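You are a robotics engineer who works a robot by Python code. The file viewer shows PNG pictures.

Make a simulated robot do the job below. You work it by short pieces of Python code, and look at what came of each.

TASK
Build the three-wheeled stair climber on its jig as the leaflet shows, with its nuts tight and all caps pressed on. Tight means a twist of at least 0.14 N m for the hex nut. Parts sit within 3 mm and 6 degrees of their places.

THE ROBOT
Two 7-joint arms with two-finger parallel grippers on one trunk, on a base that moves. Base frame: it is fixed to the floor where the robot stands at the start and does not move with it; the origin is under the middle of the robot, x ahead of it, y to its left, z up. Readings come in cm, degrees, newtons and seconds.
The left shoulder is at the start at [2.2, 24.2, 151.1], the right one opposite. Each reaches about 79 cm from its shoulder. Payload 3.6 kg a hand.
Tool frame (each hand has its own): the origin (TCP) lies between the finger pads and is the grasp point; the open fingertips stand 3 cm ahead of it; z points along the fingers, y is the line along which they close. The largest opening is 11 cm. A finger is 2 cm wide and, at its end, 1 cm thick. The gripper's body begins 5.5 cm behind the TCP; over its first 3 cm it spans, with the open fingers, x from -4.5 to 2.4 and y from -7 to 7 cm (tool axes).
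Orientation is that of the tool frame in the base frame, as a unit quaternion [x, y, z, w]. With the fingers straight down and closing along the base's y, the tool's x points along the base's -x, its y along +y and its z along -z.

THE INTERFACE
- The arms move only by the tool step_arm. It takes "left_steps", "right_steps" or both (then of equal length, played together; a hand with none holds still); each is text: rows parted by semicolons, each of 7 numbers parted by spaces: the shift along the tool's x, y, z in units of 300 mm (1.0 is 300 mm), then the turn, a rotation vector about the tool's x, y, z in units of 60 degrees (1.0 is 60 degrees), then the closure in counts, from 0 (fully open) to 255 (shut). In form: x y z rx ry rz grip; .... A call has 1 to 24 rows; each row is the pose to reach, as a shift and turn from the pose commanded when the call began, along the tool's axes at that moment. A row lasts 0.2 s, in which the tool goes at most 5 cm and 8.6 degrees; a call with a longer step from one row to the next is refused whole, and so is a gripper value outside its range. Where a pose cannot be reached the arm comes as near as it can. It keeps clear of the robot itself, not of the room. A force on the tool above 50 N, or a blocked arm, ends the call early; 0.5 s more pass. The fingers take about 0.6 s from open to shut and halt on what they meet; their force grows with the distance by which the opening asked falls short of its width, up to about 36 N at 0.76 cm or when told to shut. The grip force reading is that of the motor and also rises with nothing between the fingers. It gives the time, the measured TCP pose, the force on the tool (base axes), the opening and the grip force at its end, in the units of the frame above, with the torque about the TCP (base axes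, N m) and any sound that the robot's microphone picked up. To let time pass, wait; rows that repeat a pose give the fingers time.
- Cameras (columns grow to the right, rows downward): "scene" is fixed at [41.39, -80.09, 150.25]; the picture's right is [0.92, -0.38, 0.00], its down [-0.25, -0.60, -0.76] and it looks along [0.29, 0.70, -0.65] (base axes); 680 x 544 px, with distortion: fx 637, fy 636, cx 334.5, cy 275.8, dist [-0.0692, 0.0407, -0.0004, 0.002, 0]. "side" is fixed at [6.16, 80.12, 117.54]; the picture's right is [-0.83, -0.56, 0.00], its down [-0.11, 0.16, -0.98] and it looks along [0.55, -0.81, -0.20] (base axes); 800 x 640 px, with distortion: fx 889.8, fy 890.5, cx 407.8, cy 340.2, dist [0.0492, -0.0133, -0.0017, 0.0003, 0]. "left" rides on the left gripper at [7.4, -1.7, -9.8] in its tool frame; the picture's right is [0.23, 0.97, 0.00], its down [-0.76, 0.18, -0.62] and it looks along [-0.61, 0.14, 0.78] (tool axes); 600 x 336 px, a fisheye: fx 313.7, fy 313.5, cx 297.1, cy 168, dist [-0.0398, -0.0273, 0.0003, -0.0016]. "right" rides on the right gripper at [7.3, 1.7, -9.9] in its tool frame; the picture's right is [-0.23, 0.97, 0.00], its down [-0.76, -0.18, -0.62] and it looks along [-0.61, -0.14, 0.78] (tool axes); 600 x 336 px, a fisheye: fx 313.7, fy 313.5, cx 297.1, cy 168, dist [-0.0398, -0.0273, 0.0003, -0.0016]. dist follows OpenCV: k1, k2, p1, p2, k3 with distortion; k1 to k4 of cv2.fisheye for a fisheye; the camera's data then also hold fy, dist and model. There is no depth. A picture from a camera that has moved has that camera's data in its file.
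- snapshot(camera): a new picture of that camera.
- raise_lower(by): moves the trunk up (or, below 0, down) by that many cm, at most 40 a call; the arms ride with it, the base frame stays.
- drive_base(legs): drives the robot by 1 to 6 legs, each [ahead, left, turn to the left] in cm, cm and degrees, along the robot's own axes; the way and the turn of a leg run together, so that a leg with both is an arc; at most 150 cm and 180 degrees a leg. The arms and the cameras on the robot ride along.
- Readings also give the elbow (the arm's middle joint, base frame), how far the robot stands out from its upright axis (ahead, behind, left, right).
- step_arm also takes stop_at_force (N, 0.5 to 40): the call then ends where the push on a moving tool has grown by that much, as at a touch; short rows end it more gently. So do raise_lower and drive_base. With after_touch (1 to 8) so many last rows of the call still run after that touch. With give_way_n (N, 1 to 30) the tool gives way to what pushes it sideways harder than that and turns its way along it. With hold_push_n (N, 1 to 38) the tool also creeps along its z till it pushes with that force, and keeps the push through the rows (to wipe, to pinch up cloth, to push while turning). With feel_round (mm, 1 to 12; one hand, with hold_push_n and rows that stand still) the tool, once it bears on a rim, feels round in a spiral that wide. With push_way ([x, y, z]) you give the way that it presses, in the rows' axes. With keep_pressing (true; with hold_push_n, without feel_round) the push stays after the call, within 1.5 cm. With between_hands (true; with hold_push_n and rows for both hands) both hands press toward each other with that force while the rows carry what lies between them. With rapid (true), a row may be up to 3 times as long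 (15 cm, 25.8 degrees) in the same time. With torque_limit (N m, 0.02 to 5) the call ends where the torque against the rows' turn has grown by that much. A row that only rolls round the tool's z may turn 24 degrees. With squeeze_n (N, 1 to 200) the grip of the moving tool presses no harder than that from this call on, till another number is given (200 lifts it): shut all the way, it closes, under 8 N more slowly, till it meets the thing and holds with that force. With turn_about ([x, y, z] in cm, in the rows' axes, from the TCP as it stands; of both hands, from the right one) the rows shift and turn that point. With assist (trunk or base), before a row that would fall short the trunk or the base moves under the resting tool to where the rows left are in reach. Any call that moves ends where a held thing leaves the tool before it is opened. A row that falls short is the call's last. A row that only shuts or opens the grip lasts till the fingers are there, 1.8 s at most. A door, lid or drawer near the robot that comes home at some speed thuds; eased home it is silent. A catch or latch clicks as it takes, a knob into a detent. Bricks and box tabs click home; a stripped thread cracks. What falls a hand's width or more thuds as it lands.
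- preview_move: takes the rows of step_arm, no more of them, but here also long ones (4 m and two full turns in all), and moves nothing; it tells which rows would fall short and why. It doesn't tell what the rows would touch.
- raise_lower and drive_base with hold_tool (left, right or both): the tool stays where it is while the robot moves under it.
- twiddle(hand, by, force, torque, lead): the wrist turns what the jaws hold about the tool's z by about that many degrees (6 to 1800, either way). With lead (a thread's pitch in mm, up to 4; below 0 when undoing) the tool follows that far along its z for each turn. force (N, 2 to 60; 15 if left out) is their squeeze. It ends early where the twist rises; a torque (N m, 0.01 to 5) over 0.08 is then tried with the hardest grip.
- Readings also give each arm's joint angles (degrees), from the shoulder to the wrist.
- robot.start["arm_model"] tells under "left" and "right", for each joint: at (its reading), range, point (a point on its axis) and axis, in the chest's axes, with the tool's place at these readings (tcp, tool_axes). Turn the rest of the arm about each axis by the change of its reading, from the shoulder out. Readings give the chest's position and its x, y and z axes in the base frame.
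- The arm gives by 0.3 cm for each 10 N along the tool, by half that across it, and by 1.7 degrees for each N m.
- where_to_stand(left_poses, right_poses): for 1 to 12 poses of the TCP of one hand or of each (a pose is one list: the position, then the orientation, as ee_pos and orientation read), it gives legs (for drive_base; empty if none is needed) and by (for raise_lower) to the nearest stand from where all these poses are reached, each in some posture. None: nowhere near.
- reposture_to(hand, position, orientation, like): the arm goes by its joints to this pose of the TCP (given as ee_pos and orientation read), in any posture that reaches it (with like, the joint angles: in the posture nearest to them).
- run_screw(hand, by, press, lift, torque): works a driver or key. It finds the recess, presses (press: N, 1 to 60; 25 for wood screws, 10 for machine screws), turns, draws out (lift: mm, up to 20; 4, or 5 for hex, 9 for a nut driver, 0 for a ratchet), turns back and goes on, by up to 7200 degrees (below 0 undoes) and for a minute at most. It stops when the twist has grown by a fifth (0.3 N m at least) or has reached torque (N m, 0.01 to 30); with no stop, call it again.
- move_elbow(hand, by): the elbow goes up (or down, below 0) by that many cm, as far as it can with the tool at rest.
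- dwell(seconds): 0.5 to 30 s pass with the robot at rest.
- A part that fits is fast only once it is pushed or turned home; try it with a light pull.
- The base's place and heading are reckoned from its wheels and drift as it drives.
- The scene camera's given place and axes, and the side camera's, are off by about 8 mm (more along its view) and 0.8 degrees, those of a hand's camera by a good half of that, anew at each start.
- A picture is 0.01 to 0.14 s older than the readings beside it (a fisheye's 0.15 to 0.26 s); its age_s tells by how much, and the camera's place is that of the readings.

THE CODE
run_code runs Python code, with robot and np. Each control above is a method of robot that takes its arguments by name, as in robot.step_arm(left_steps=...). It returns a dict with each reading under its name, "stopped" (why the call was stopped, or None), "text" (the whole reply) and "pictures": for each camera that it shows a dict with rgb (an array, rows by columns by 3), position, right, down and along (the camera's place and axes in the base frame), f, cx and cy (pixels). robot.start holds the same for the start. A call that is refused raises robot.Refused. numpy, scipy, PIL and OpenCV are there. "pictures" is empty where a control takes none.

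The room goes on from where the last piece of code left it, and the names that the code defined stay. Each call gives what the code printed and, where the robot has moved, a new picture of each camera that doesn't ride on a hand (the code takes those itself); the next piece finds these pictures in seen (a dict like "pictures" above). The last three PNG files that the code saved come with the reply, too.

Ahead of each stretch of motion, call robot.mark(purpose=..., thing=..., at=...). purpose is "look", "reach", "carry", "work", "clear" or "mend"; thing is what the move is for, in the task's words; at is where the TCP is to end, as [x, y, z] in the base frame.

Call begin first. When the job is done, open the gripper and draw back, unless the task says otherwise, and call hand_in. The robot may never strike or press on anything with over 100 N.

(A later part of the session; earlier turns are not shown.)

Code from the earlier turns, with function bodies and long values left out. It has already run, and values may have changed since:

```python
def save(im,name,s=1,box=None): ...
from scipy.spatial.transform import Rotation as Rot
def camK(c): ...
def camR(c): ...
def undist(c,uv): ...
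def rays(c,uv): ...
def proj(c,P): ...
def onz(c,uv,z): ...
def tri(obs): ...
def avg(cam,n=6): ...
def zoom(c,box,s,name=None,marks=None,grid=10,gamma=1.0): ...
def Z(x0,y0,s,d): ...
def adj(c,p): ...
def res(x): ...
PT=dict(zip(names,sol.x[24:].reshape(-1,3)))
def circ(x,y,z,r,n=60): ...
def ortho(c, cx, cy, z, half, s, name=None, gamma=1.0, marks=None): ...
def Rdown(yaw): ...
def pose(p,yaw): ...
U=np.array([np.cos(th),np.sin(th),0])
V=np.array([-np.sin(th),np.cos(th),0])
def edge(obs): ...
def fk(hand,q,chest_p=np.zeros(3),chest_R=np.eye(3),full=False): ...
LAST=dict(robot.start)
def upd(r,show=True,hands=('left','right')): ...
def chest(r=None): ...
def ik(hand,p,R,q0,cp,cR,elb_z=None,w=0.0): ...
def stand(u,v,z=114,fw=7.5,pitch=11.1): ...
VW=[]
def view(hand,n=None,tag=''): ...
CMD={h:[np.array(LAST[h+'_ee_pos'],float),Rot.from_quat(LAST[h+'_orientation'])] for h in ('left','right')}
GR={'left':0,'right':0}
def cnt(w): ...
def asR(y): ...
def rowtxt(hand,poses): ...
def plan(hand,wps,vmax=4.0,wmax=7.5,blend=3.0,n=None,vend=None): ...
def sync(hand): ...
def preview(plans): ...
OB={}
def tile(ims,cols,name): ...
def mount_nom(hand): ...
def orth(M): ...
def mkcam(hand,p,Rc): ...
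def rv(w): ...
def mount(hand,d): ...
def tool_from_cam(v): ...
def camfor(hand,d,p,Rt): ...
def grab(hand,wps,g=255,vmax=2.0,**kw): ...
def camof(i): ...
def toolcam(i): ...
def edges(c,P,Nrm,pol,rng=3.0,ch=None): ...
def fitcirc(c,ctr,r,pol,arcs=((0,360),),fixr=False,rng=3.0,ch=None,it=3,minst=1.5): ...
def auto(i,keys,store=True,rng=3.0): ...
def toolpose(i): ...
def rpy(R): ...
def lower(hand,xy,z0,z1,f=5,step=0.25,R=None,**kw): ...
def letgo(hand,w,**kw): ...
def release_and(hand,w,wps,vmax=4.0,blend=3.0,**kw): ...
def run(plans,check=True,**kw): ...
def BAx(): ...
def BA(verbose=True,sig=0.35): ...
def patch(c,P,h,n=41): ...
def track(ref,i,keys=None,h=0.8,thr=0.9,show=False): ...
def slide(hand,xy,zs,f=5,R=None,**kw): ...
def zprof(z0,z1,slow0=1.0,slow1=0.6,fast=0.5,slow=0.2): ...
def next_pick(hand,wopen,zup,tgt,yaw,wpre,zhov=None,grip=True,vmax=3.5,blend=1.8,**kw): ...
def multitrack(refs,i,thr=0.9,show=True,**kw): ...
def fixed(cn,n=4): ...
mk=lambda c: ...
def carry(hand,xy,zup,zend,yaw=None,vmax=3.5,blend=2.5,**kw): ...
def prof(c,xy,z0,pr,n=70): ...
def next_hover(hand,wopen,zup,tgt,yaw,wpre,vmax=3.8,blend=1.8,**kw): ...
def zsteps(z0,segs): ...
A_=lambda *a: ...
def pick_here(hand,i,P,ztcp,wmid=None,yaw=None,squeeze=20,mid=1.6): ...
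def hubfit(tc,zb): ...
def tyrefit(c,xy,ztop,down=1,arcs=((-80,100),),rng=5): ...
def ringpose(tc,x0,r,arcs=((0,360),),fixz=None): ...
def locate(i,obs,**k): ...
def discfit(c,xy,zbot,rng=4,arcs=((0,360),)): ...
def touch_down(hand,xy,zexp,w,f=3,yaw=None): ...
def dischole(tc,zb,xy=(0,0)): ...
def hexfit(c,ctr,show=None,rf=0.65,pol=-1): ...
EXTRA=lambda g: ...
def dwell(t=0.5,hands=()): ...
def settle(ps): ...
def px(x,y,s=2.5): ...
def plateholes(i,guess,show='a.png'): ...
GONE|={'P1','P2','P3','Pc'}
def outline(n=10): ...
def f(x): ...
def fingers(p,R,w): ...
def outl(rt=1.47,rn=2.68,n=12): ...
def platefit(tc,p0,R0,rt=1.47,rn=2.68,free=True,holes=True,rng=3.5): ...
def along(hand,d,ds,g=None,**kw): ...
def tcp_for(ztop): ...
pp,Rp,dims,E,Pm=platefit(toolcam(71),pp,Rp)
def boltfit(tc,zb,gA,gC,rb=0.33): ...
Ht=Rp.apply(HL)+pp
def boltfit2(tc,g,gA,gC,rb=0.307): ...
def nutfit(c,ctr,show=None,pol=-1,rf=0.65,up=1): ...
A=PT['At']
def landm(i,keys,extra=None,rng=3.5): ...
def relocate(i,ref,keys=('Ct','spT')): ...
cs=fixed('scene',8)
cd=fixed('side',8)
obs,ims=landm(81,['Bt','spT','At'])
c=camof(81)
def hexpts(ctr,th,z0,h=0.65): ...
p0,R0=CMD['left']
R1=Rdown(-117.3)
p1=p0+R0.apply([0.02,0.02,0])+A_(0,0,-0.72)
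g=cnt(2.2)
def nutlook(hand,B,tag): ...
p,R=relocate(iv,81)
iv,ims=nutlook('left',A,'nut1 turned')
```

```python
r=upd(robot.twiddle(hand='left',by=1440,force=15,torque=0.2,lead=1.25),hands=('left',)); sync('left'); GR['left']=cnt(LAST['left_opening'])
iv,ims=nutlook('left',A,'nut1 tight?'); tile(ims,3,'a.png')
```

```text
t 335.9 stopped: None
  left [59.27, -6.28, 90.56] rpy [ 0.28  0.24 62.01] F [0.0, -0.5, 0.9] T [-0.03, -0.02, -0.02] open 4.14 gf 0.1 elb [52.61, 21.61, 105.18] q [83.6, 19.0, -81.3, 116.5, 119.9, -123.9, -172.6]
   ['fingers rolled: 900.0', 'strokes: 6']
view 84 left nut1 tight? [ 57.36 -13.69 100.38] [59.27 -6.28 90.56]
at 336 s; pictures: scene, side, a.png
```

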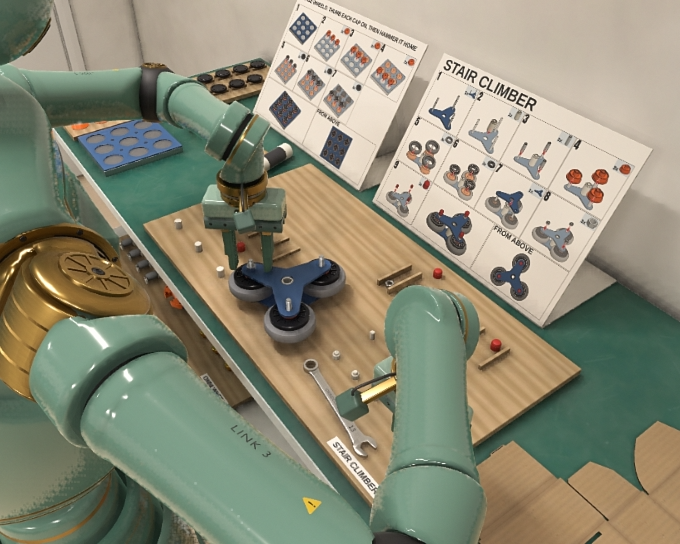

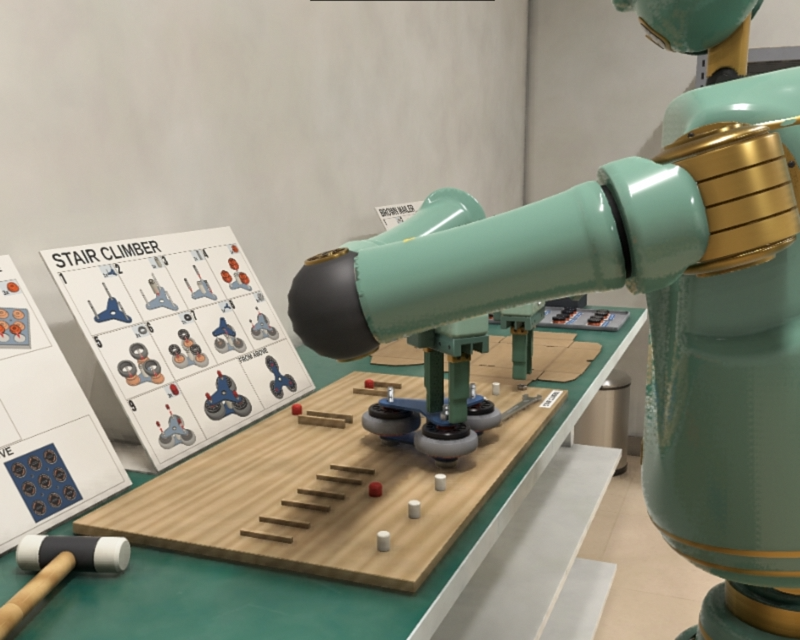

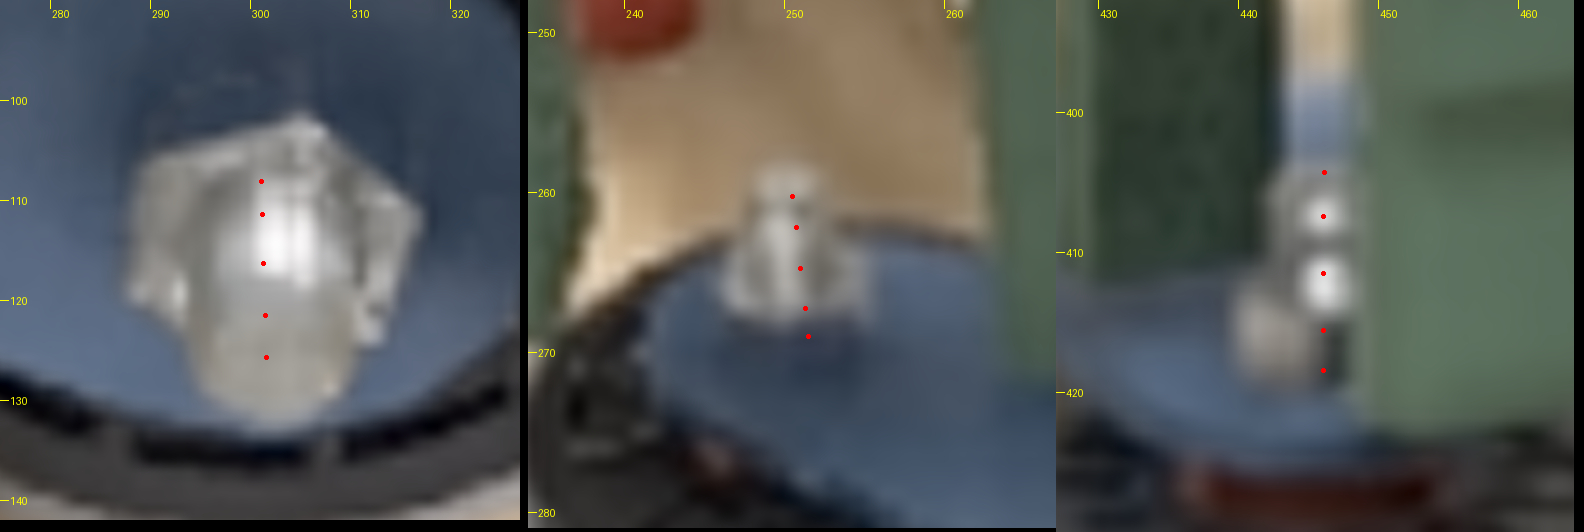

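```python
r=upd(robot.twiddle(hand='left',by=720,force=15,torque=0.2,lead=1.25),hands=('left',)); sync('left'); GR['left']=cnt(LAST['left_opening'])
print(r['text'])
iv,ims=nutlook('left',A,'nut1 tight?'); tile(ims,3,'a.png')
```

```text
t 398.4 stopped: None
  left [59.25, -6.17, 90.56] rpy [ 0.02  0.26 62.93] F [-0.6, -0.1, 0.8] T [-0.02, -0.02, -0.03] open 2.16 gf 0.0 elb [52.71, 21.99, 105.71] q [84.2, 19.3, -81.9, 116.8, 119.4, -122.7, -172.1]
   ['fingers rolled: 720.0', 'strokes: 7']
time_s: 398.4
left_ee_pos: [59.25, -6.17, 90.56]
left_orientation: [-0.522, 0.853, -0.001, -0.002]
left_force: [-0.6, -0.1, 0.8]
left_mean force: [0.48, 0.05, 0.68]
left_torque: [-0.02, -0.02, -0.03]
left_opening: 2.16
left_grip_force: 0.0
left_joint angles: [84.2, 19.3, -81.9, 116.8, 119.4, -122.7, -172.1]
left_elbow: [52.71, 21.99, 105.71]
right_ee_pos: [67.77, -43.23, 86.61]
right_orientation: [-0.125, 0.992, 0.0, -0.001]
right_force: [-1.2, 1.0, 0.0]
right_mean force: [0.05, -0.18, 0.36]
right_torque: [-0.03, 0.02, -0.01]
right_opening: 3.04
right_grip_force: 0.0
right_joint angles: [64.6, 77.9, -67.4, 126.4, 107.8, -101.2, 77.6]
right_elbow: [51.22, -66.62, 109.49]
trunk travel left (down, up): [-25.7, 50.6]
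robot x, y, heading: [22.65, -17.67, 13.0]
stands out: [45.4, 32.2, 37.5, 61.1]
chest position: [29.44, -16.1, 114.34]
chest axes: [[0.9566, 0.221, -0.1898], [-0.225, 0.9744, 0.0002], [0.185, 0.0425, 0.9818]]
fingers rolled: 720.0
strokes: 7
view 85 left nut1 tight? [ 57.27 -13.71 100.26] [59.25 -6.17 90.56]
at 398 s; pictures: scene, side, a.png
```

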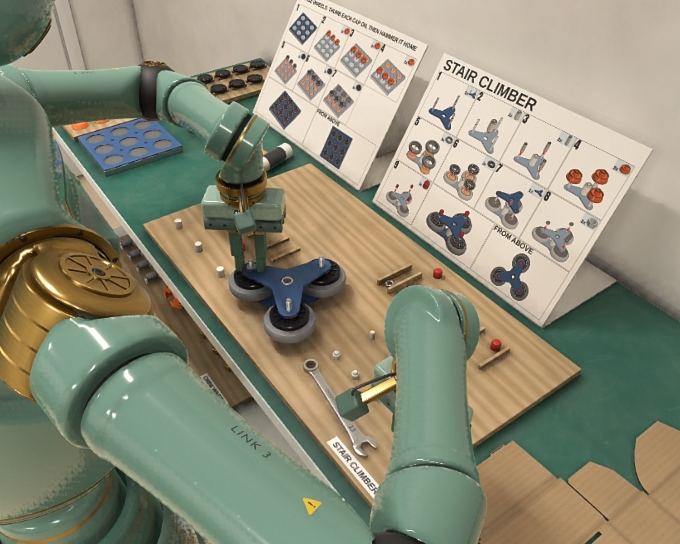

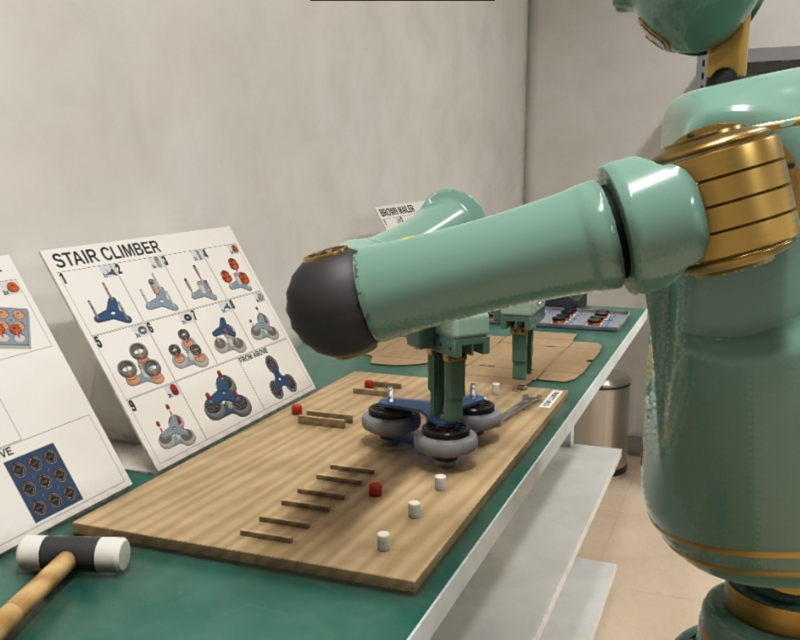

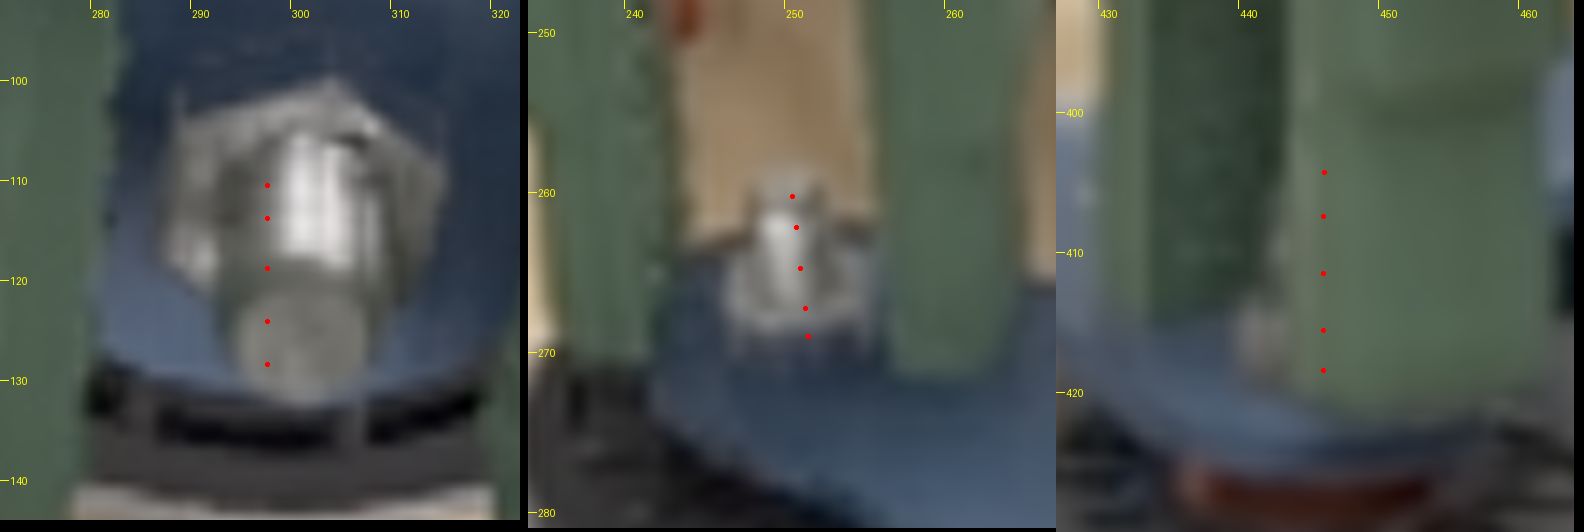

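```python
tc=toolcam(74)
for nm,g,h in(('C',A_(212,121.3),Ht[0]),('A',A_(462,62.7),Ht[2])):
    f_=fitcirc(tc,onz(tc,g,h[2]-1.7)[0],0.31,-1,rng=2); d=rays(tc,f_['uv'])[0]; nz=Rp.apply([0,0,1.])
    s_=np.linalg.lstsq(np.c_[d,-nz],h-tc['position'],rcond=None); print(nm,'protrusion',s_[0][1],'miss',np.sqrt(s_[1]),f_['uv'])
c=camof(85); tc=toolcam(85)
zoom(tc,(270,80,335,145),14,'a.png',gamma=0.6)
cs=fixed('scene',16); cd=fixed('side',16)
tile([zoom(cs,(235,250,270,285),22,gamma=0.6),zoom(cd,(428,395,463,430),22,gamma=0.6)],2,'b.png')
```

```text
C protrusion 1.839456422599424 miss [0.037] [210.879 121.233]
A protrusion 1.752732089954284 miss [0.005] [462.424  62.687]
at 398 s; pictures: a.png, b.png
```

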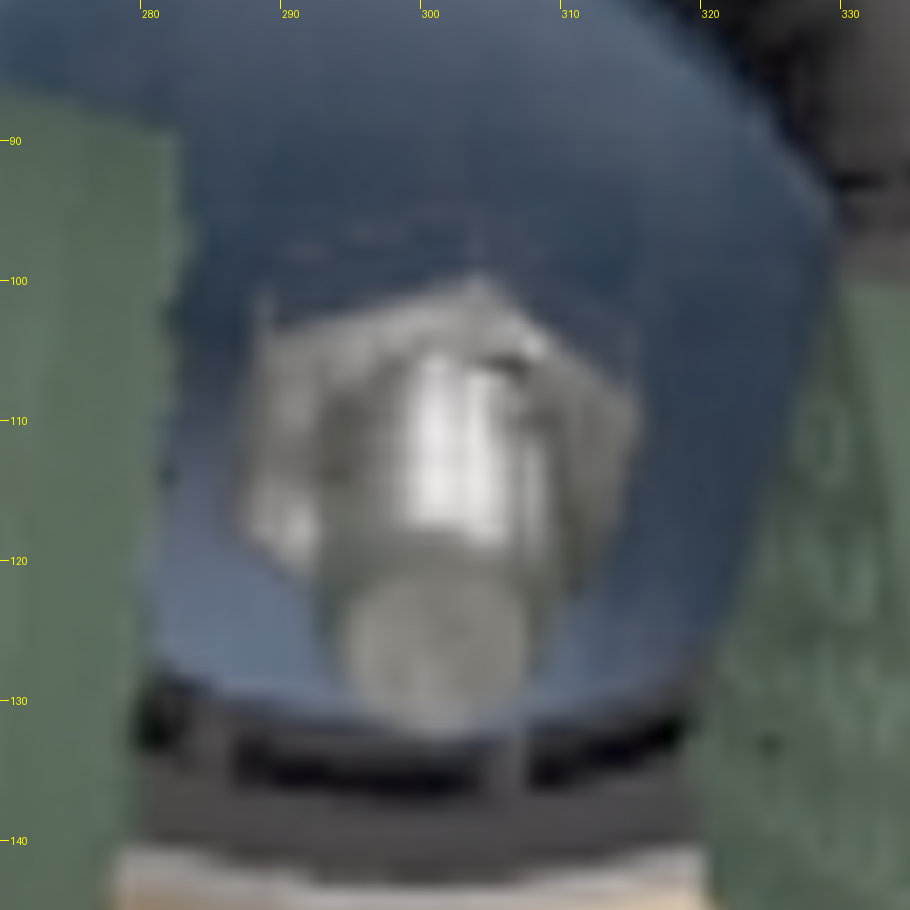

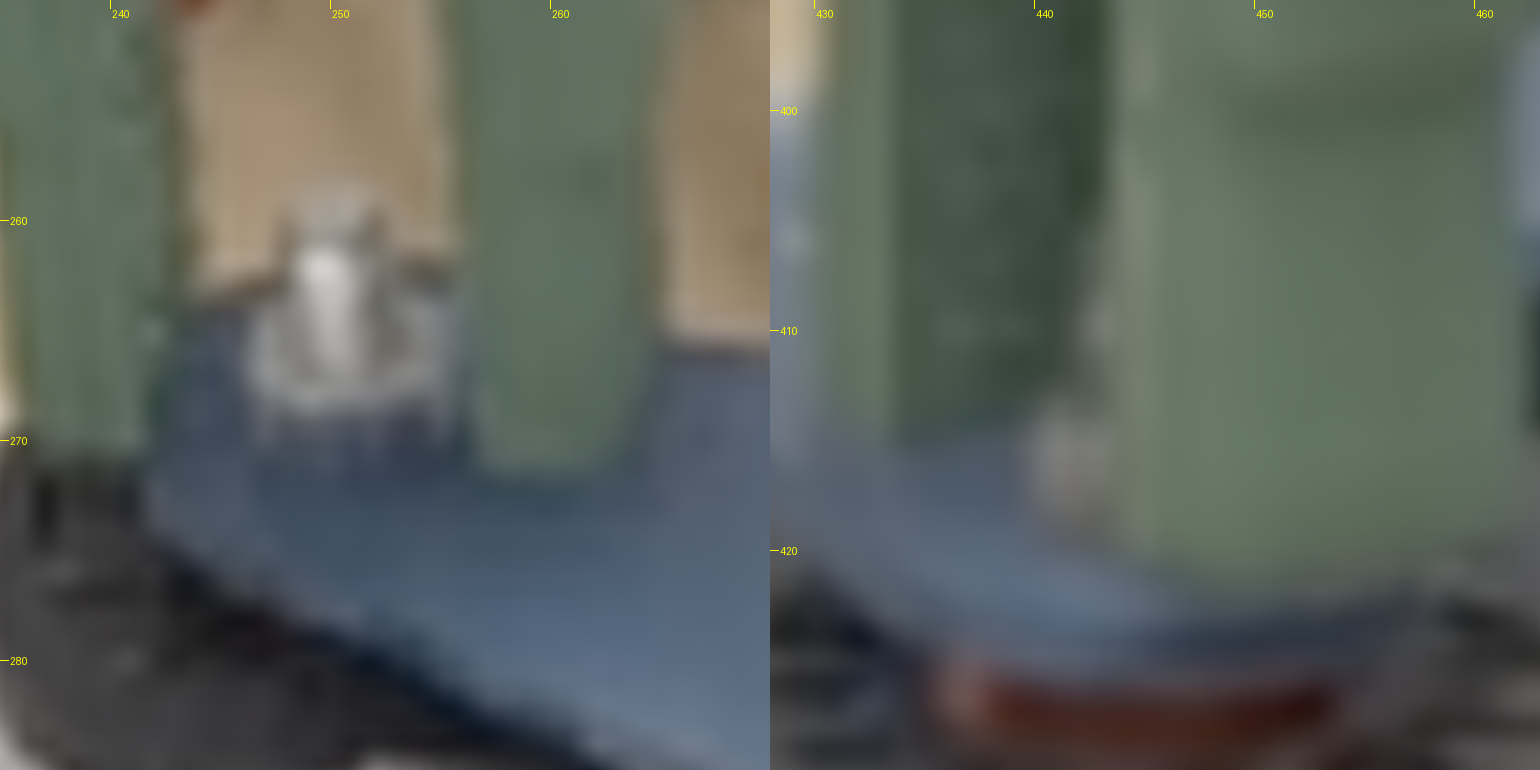

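```python
print(onz(tc,A_(301.3,126.6),1.6),onz(tc,A_(301.3,113.0),2.75))
th,st,_=hexfit(tc,onz(tc,A_(301.3,113.0),2.75)[0]); print(th,st)
def roll(hand,deg,step=22,dz=0.0,g=None,dxy=(0,0),ease=True):
    """rows that roll about the tool's z; deg>0 is clockwise seen from above"""
    p0,R0=CMD[hand]; N=max(1,int(np.ceil(abs(deg)/step))); 
    if ease: 
        N+=1; w=np.ones(N); w[0]=w[-1]=0.5
    else: w=np.ones(N)
    s=np.cumsum(w)/w.sum(); g=GR[hand] if g is None else g
    return [(p0+A_(dxy[0],dxy[1],dz)*t,R0*Rot.from_rotvec([0,0,np.radians(deg*t)]),g) for t in s]
CMD['left'][1]=Rdown(62.6)*Rot.identity(); keepR=Rot.from_quat(LAST['left_orientation'])
CMD['left'][1]=keepR
ps=roll('left',-120,dz=-0.2); print(rowtxt('left',ps))
print(robot.preview_move(left_steps=rowtxt('left',ps))['text'])
```

```text
[[-0.028 -0.035  1.6  ]] [[ 0.049 -0.044  2.75 ]]
21.16375831468404 2.992659348484224
-0.00000 -0.00000 0.00056 -0.00000 0.00000 -0.16667 205; -0.00001 -0.00000 0.00167 0.00000 0.00000 -0.50000 205; -0.00001 -0.00000 0.00278 0.00000 0.00000 -0.83333 205; -0.00002 -0.00000 0.00389 -0.00000 -0.00000 -1.16667 205; -0.00002 -0.00000 0.00500 0.00000 -0.00000 -1.50000 205; -0.00003 -0.00000 0.00611 -0.00000 0.00000 -1.83333 205; -0.00003 -0.00000 0.00667 0.00000 0.00000 -2.00000 205
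every row is in reach
at 398 s; pictures: scene, side
```

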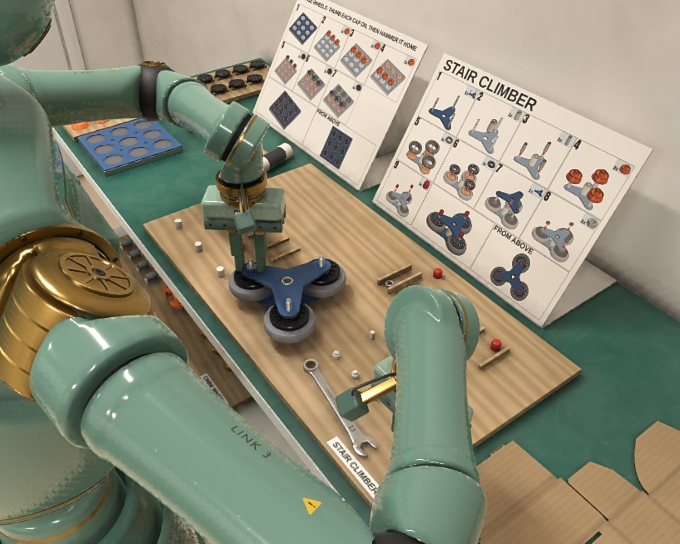

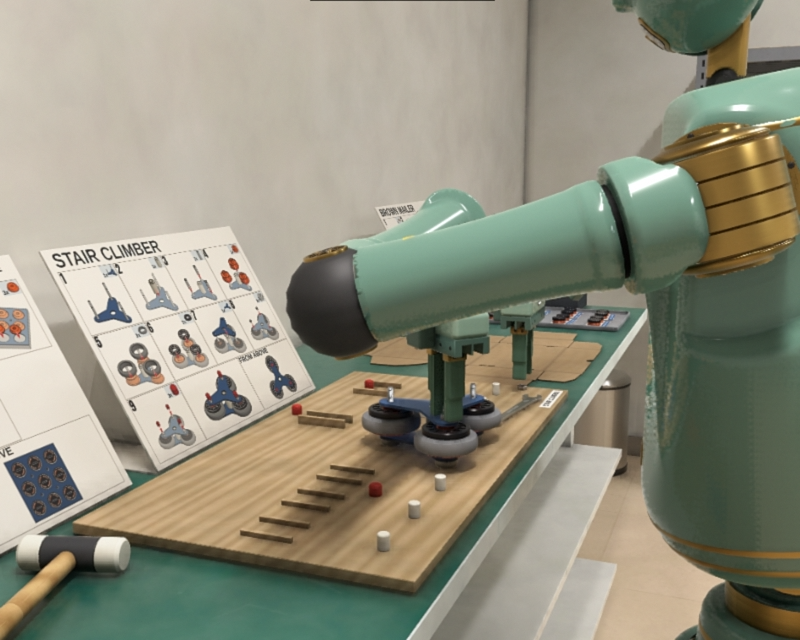

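```python
try:
    r=run({'left':ps+[(ps[-1][0],ps[-1][1],255)]},squeeze_n=200)
except robot.Refused as e:
    print('refused',e)
    ps=roll('left',-120); last=(ps[-1][0]+A_(0,0,-0.2),ps[-1][1],ps[-1][2])
    r=run({'left':ps+[last,(last[0],last[1],255)]},squeeze_n=200)
print(r['text'][:400])
iv,ims=nutlook('left',A,'nut1 gripped hard'); tile(ims,3,'a.png')
```

```text
t 400.7 stopped: None
  left [59.27, -6.22, 90.45] rpy [   0.34   -0.24 -177.02] F [-0.6, 0.6, 0.1] T [0.04, 0.01, 0.01] open 1.18 gf 36.0 elb [53.69, 21.87, 113.36] q [99.8, 19.2, -97.8, 116.6, 116.3, -99.8, -61.6]
   ["left joints allow a turn about the tool's z of: [140.0, -290.0]"]
   meas-cmd [ 0.02 -0.05  0.09]
time_s: 400.7
left_ee_pos: [59.27, -6.22, 90.45]
left_orientation: [1.0, 0.026, -0.002, 0.003]
left_force: [-0.6, 0.6, 0.1]
left_torque: [0.04, 0.01, 0.01]
left_opening: 1.18
left_grip_force: 36.0
left_joint angles: [99.8, 19.2, -97.8, 116.6, 116.3, -99.8, -61.6]
left_elbow: [53.69, 21.87, 113.36]
right_ee_pos: [67.77, -43.22, 86.61]
right_orientation: [-0.125, 0.992, 0.0, -0.001]
right_force: [0.
view 86 left nut1 gripped hard [ 66.53  -4.09 100.15] [59.27 -6.22 90.45]
at 401 s; pictures: scene, side, a.png
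```

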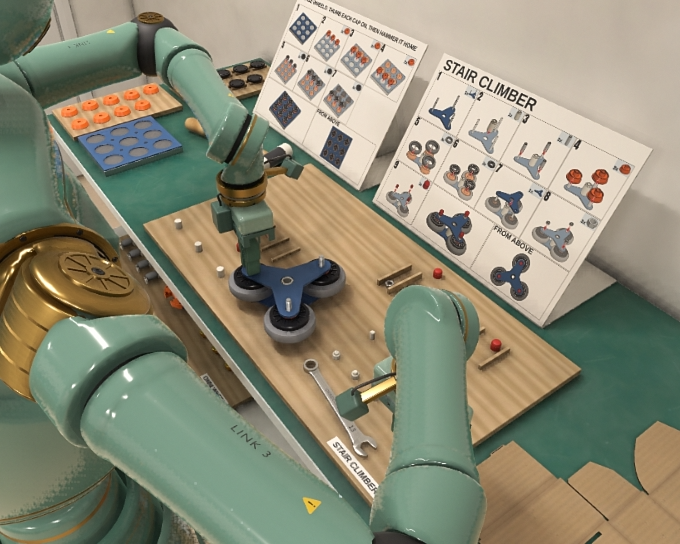

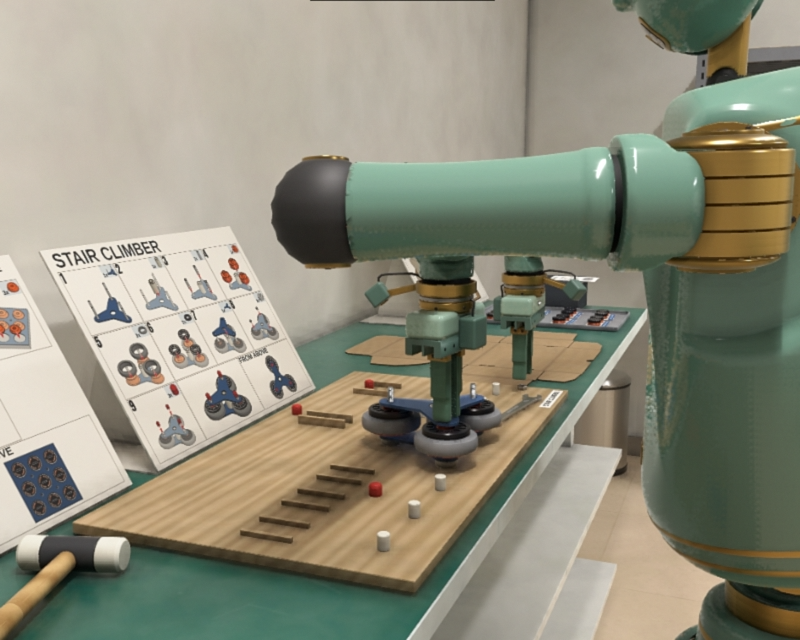

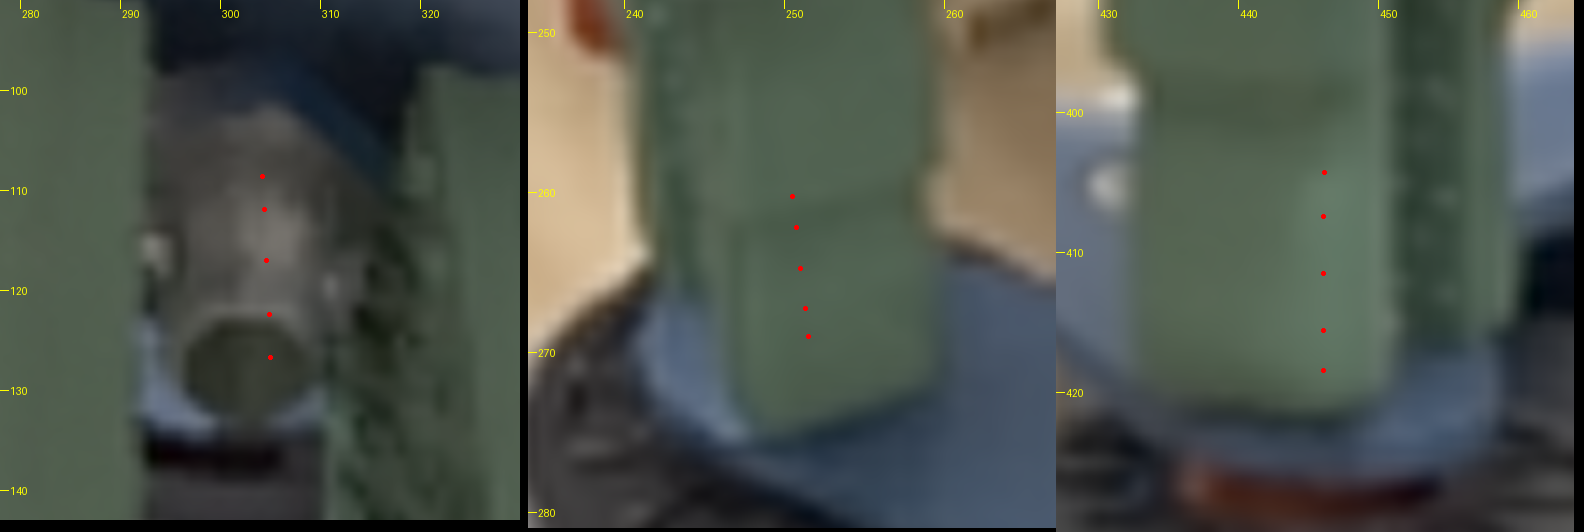

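```python
ps=roll('left',108,step=4.5,ease=False)
r=run({'left':ps},torque_limit=0.2)
print(r['text'][:330])
if r['stopped']: CMD['left'][1]=Rot.from_quat(LAST['left_orientation'])
iv,ims=nutlook('left',A,'nut1 torque'); tile(ims,3,'a.png')
```

```text
t 401.6 stopped: stopped in row 3 (left hand): the torque grew by the amount asked; the commanded pose is now the measured one
  left [59.22, -6.28, 90.39] rpy [   0.11   -0.34 -179.89] F [-0.7, -0.4, 0.5] T [-0.03, -0.03, -0.09] open 1.18 gf 35.8 elb [53.49, 22.03, 112.97] q [99.5, 19.1, -97.5, 116.3, 116.6, -100.3, -64.6]
   ["left joints allow a turn about the tool's z of: [140.0, -290.0]", 'stopped in row 3 (left hand): the torque grew by the amount asked; the commanded pose is now the measured one']
   meas-cmd [-0.03 -0.11  0.03]
time_s: 401.6
left_ee_pos: [59.22, -6.28, 90.39]
left_orientation: [1.0, 0.001, -0.003, 0.001]
left_force: [-0.7, -0.4, 0.5]
left_torque: [-0.03, -0.03, -0.09]
left_opening: 1.18
left_grip_force: 35.8
left_joint angles: [99.5, 19.1, -97.5, 116.3, 116.6, -100.3, -64.6]
left_elbow: [53.49, 22.03, 112.97]
right_ee_pos: [67.76, -43.
view 87 left nut1 torque [ 66.66  -4.53 100.11] [59.22 -6.28 90.39]
at 402 s; pictures: scene, side, a.png
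```

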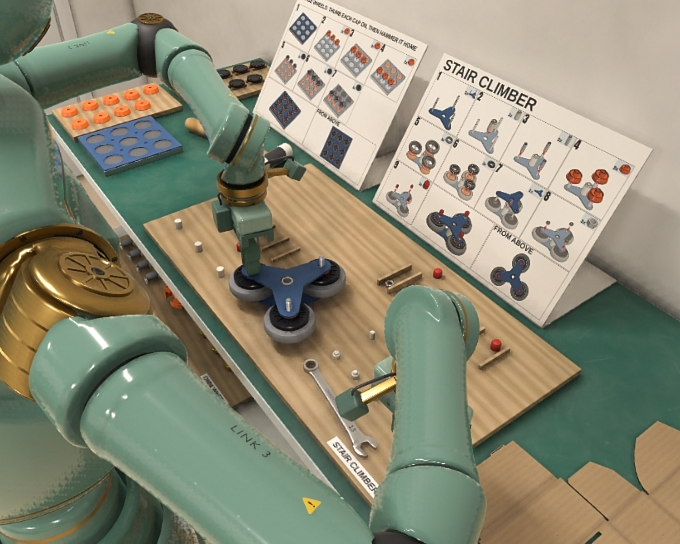

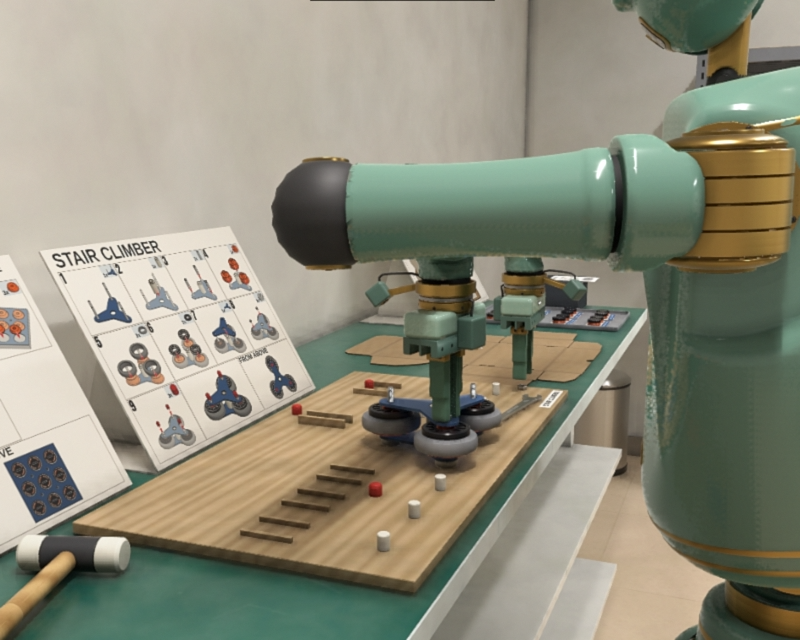

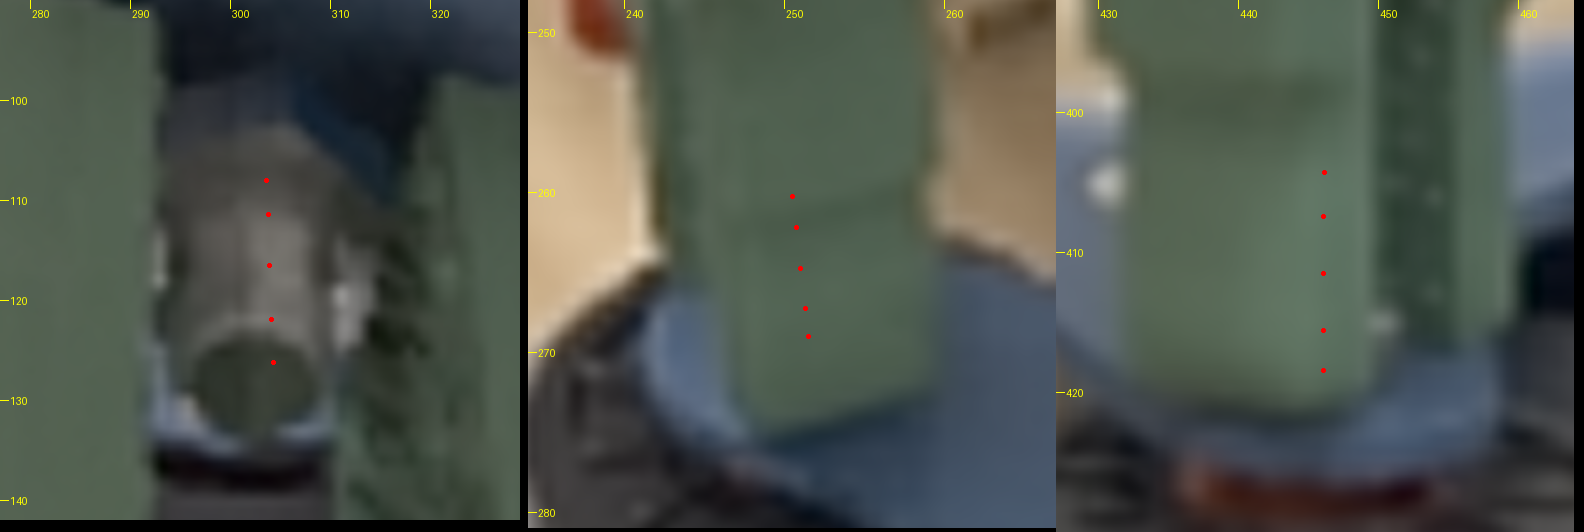

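```python
sync('left')
def twist(hand,step=1.5,n=8,goal=0.19):
    log=[]
    for k in range(n):
        p0,R0=CMD[hand]; R1=R0*Rot.from_rotvec([0,0,np.radians(step)])
        r=robot.step_arm(**{hand+'_steps':rowtxt(hand,[(p0,R1,255)])}); upd(r,show=False); CMD[hand]=[p0,R1]
        log.append(r[hand+'_torque'][2]); print(k,'Tz',r[hand+'_torque'],'F',r[hand+'_force'],'open',r[hand+'_opening'],'q7',r[hand+'_joint angles'][6],r['stopped'],[l for l in r['text'].split('\n') if 'heard' in l])
        if log[-1]>=goal: break
    return log
twist('left')
```

```text
0 Tz [0.01, 0.01, 0.12] F [0.4, -1.1, 0.9] open 1.18 q7 -65.3 None []
1 Tz [-0.03, -0.01, 0.2] F [-1.2, -1.1, 1.7] open 1.19 q7 -66.8 None []
at 403 s; pictures: scene, side
```

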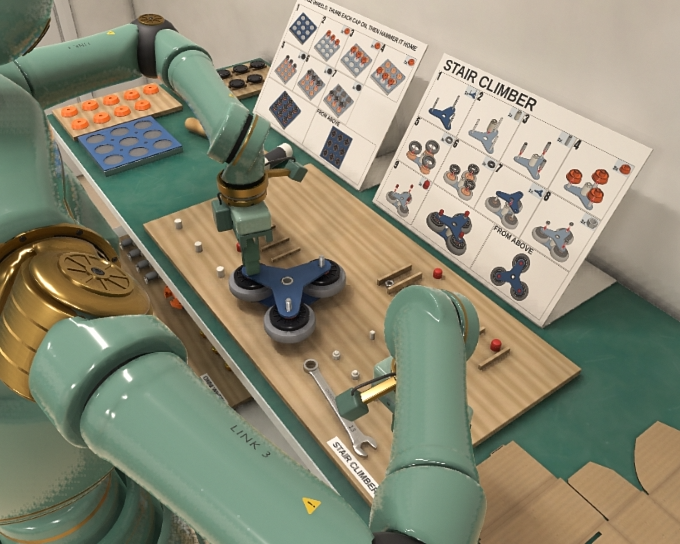

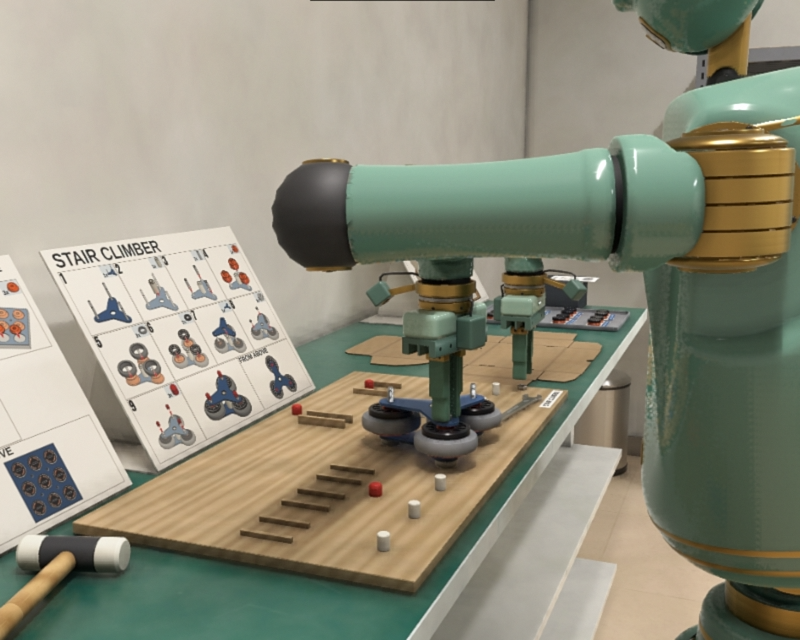

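```python
twist('left',step=1.5,n=3,goal=0.25)
r=dwell(0.5,hands=('left',))
```

```text
0 Tz [0.0, -0.02, 0.26] F [1.5, -1.5, 1.2] open 1.19 q7 -67.9 None []
t 403.5 stopped: None
  left [59.21, -6.28, 90.39] rpy [  0.24  -0.34 176.1 ] F [1.3, -1.1, 2.2] T [-0.08, -0.07, 0.18] open 1.19 gf 35.8 elb [53.69, 21.65, 112.74] q [99.0, 19.2, -97.0, 116.3, 116.6, -101.0, -68.2]
at 404 s; pictures: scene, side
```

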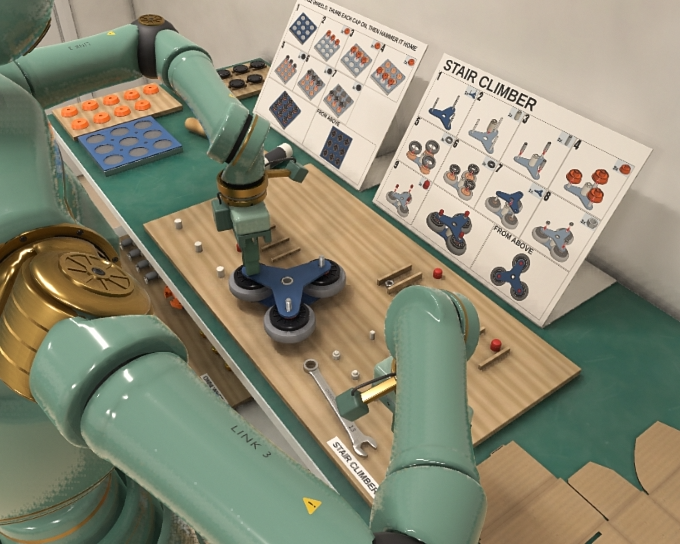

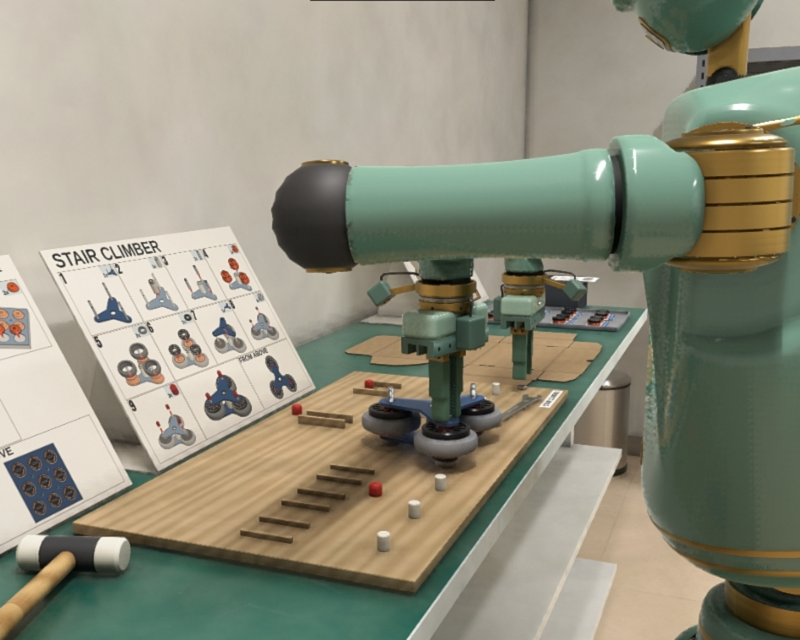

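```python
for i in(62,63,65,81): print(i,np.round(camof(i)['position'],2),i in OB)
obs=multitrack([62],63,show=True); 
ims=[]
for i in(62,65,81,39,44):
    c=camof(i); u=proj(c,[[78.5,-11,82.3],[79,-14,82.3],[85.5,-9.5,82.3],[86,-12.5,82.3]])
    m=(u.max(0)+u.min(0))/2; h=max((u.max(0)-u.min(0)).max()/2+10,30); print(i,m,h)
    ims.append(zoom(c,(m[0]-h,m[1]-h,m[0]+h,m[1]+h),300/h,gamma=0.8))
tile(ims,3,'a.png')
```

```text
62 [73.37 -3.31 96.83] True
63 [73.47 -3.35 95.07] False
65 [ 64.1  -10.2  104.52] True
81 [ 60.88   0.85 102.11] True
nut1(-0.04,-0.04|0.95) nut2(-0.01,-0.18|0.96)
62 [97.152 63.463] 67.4961617397873
65 [194.767 143.662] 45.102668789009925
81 [552.517  95.019] 32.85118979941367
39 [449.806 134.483] 58.39397151016882
44 [495.089   4.02 ] 72.30115401439906
at 404 s; pictures: a.png
```

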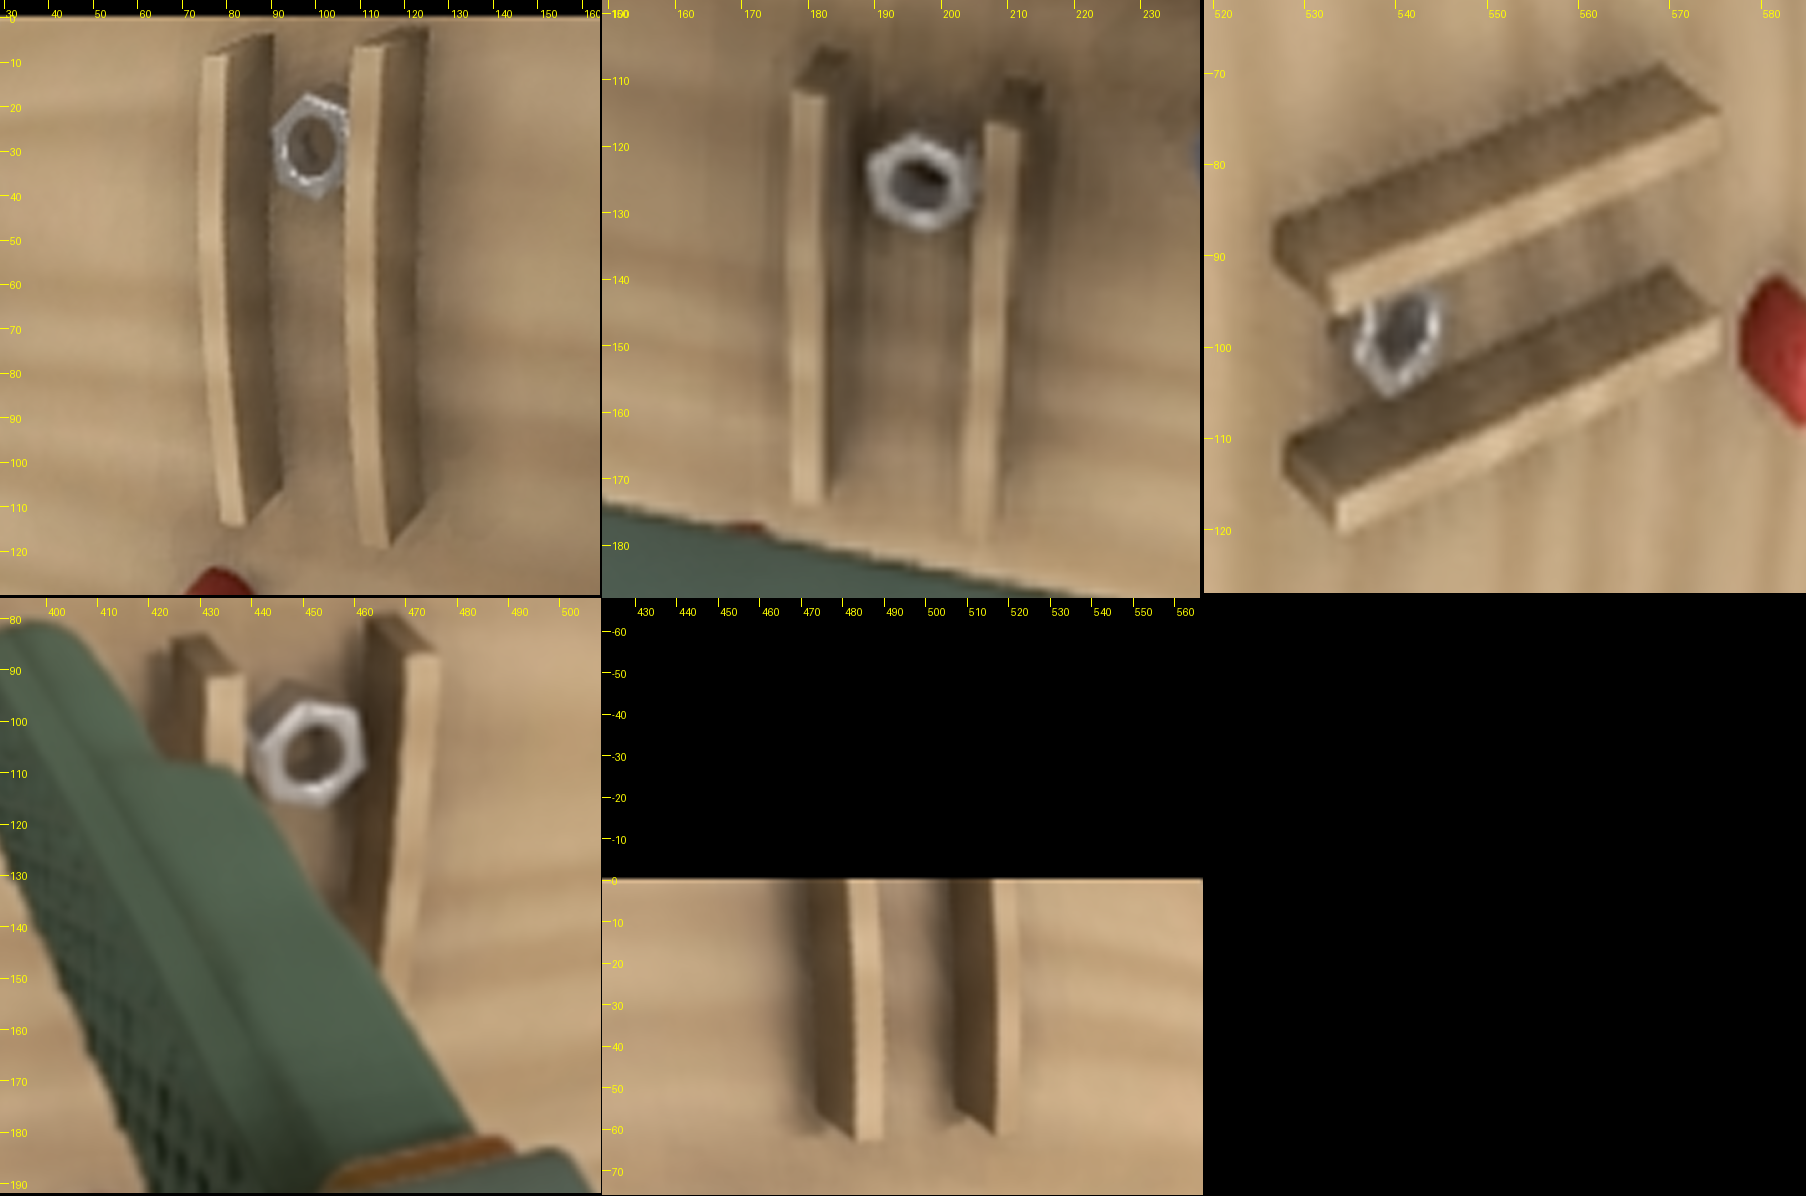

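```python
pts={'Ro':[(74.3,8.7),(177.5,111.5),(431.3,91.3)],'Ri':[(80.0,8.0),(182.6,112.2),(438.3,90.7)],'Li':[(108.3,6.5),(206.5,116),(470.3,86.8)],'Lo':[(115,6),(211.7,116.7),(476.5,86.5)],'nut':[(98.5,28.8),(196.5,125.3),(451.3,106.3)]}
RL={}
for k,u in pts.items():
    P,res=tri([(camof(i),np.array(q)) for i,q in zip((62,65,39),u)]); RL[k]=P; print(k,P,'u %.2f v %.2f'%(P@U,P@V),res)
for k,u in {'Ri_far':[(84.0,114),(182,174.3)],'Li_far':[(109.8,118.5),(203.2,179)]}.items():
    for i,q in zip((62,65),u):
        P=onz(camof(i),np.array(q),RL['Ri'][2])[0]; print(k,P,'u %.2f v %.2f'%(P@U,P@V))
```

```text
Ro [ 79.08  -13.976  82.592] u 73.98 v -31.24 [array([ 0. , -0.1]), array([ 0.1, -0.4]), array([0.1, 0.7])]
Ri [ 78.99  -13.533  82.562] u 73.99 v -30.79 [array([-0. ,  0.1]), array([ 0. , -0.3]), array([0.2, 0.4])]
Li [ 78.507 -11.455  82.558] u 73.98 v -28.65 [array([ 0. , -0.1]), array([ 0.1, -0.2]), array([0. , 0.4])]
Lo [ 78.403 -11.021  82.555] u 73.98 v -28.21 [array([-0.1,  0.1]), array([ 0., -0.]), array([ 0., -0.])]
nut [ 80.167 -12.081  81.989] u 75.46 v -29.63 [array([0.2, 0.1]), array([-0.2, -0.2]), array([0.2, 0.2])]
Ri_far [ 85.754 -11.989  82.562] u 80.93 v -30.79
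Ri_far [ 85.839 -11.942  82.562] u 81.02 v -30.76
Li_far [85.304 -9.914 82.562] u 80.95 v -28.67
Li_far [85.428 -9.797 82.562] u 81.10 v -28.58
at 404 s; pictures: none, as the robot has not moved
```

```python
GONE|={'nut1'}
T2=75.46*U-29.72*V; print(T2)
p0,R0=CMD['left']; print(p0,rpy(R0.as_matrix()))
robot.mark(purpose='clear',thing='hex nut',at=[p0[0],p0[1],93.4])
r=run({'left':[(p0,R0,cnt(2.6))]})
iv,ims=nutlook('left',A,'nut1 released'); tile(ims,3,'b.png')
robot.mark(purpose='reach',thing='hex nut',at=[T2[0],T2[1],84.6])
t=A_(T2[0]+0.03,T2[1]+0.1,86.05)
ps=plan('left',[((p0[0],p0[1],93.6),190.0,None),((t[0],t[1],93.0),282.9,cnt(2.1)),(t,282.9,None)],vmax=3.5,wmax=8.3,blend=1.5,n=21)
r=run({'left':settle(ps)})
v=view('left',n=12,tag='above nut2'); iv=len(VW)-1; c=camof(iv)
zoom(c,(0,0,600,336),2.5,'a.png',grid=50,marks=[proj(c,[PT[k] for k in('nut2','cap2','Bt','q1','q2')]+[RL[k] for k in RL])])
```

```text
[ 80.184 -12.165   0.   ]
[59.22 -6.28 90.39] [  0.141  -0.334 175.614]
t 404.1 stopped: None
  left [59.32, -6.22, 90.15] rpy [  0.13  -0.34 176.1 ] F [-0.6, -0.8, 1.1] T [0.01, 0.02, 0.0] open 2.62 gf 0.0 elb [53.69, 21.65, 112.74] q [99.0, 19.2, -97.1, 116.2, 116.6, -101.0, -68.3]
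   ["left joints allow a turn about the tool's z of: [130.0, -300.0]"]
   meas-cmd [ 0.1   0.06 -0.24]
view 88 left nut1 released [66.8  -5.04 99.95] [59.32 -6.22 90.15]
t 409.0 stopped: None
  left [80.21, -12.11, 86.02] rpy [ -0.18  -0.14 -76.93] F [-0.2, -0.4, 0.3] T [0.01, 0.02, -0.02] open 2.12 gf 0.0 elb [56.74, 4.09, 111.2] q [96.9, -14.9, -107.2, 38.8, 127.8, -91.7, -9.6]
   ["left joints allow a turn about the tool's z of: [160.0, -190.0]"]
   meas-cmd [-0.004 -0.045 -0.03 ]
view 89 left above nut2 [76.74 -5.19 95.91] [ 80.21 -12.11  86.02]
at 409 s; pictures: scene, side, b.png, a.png
```

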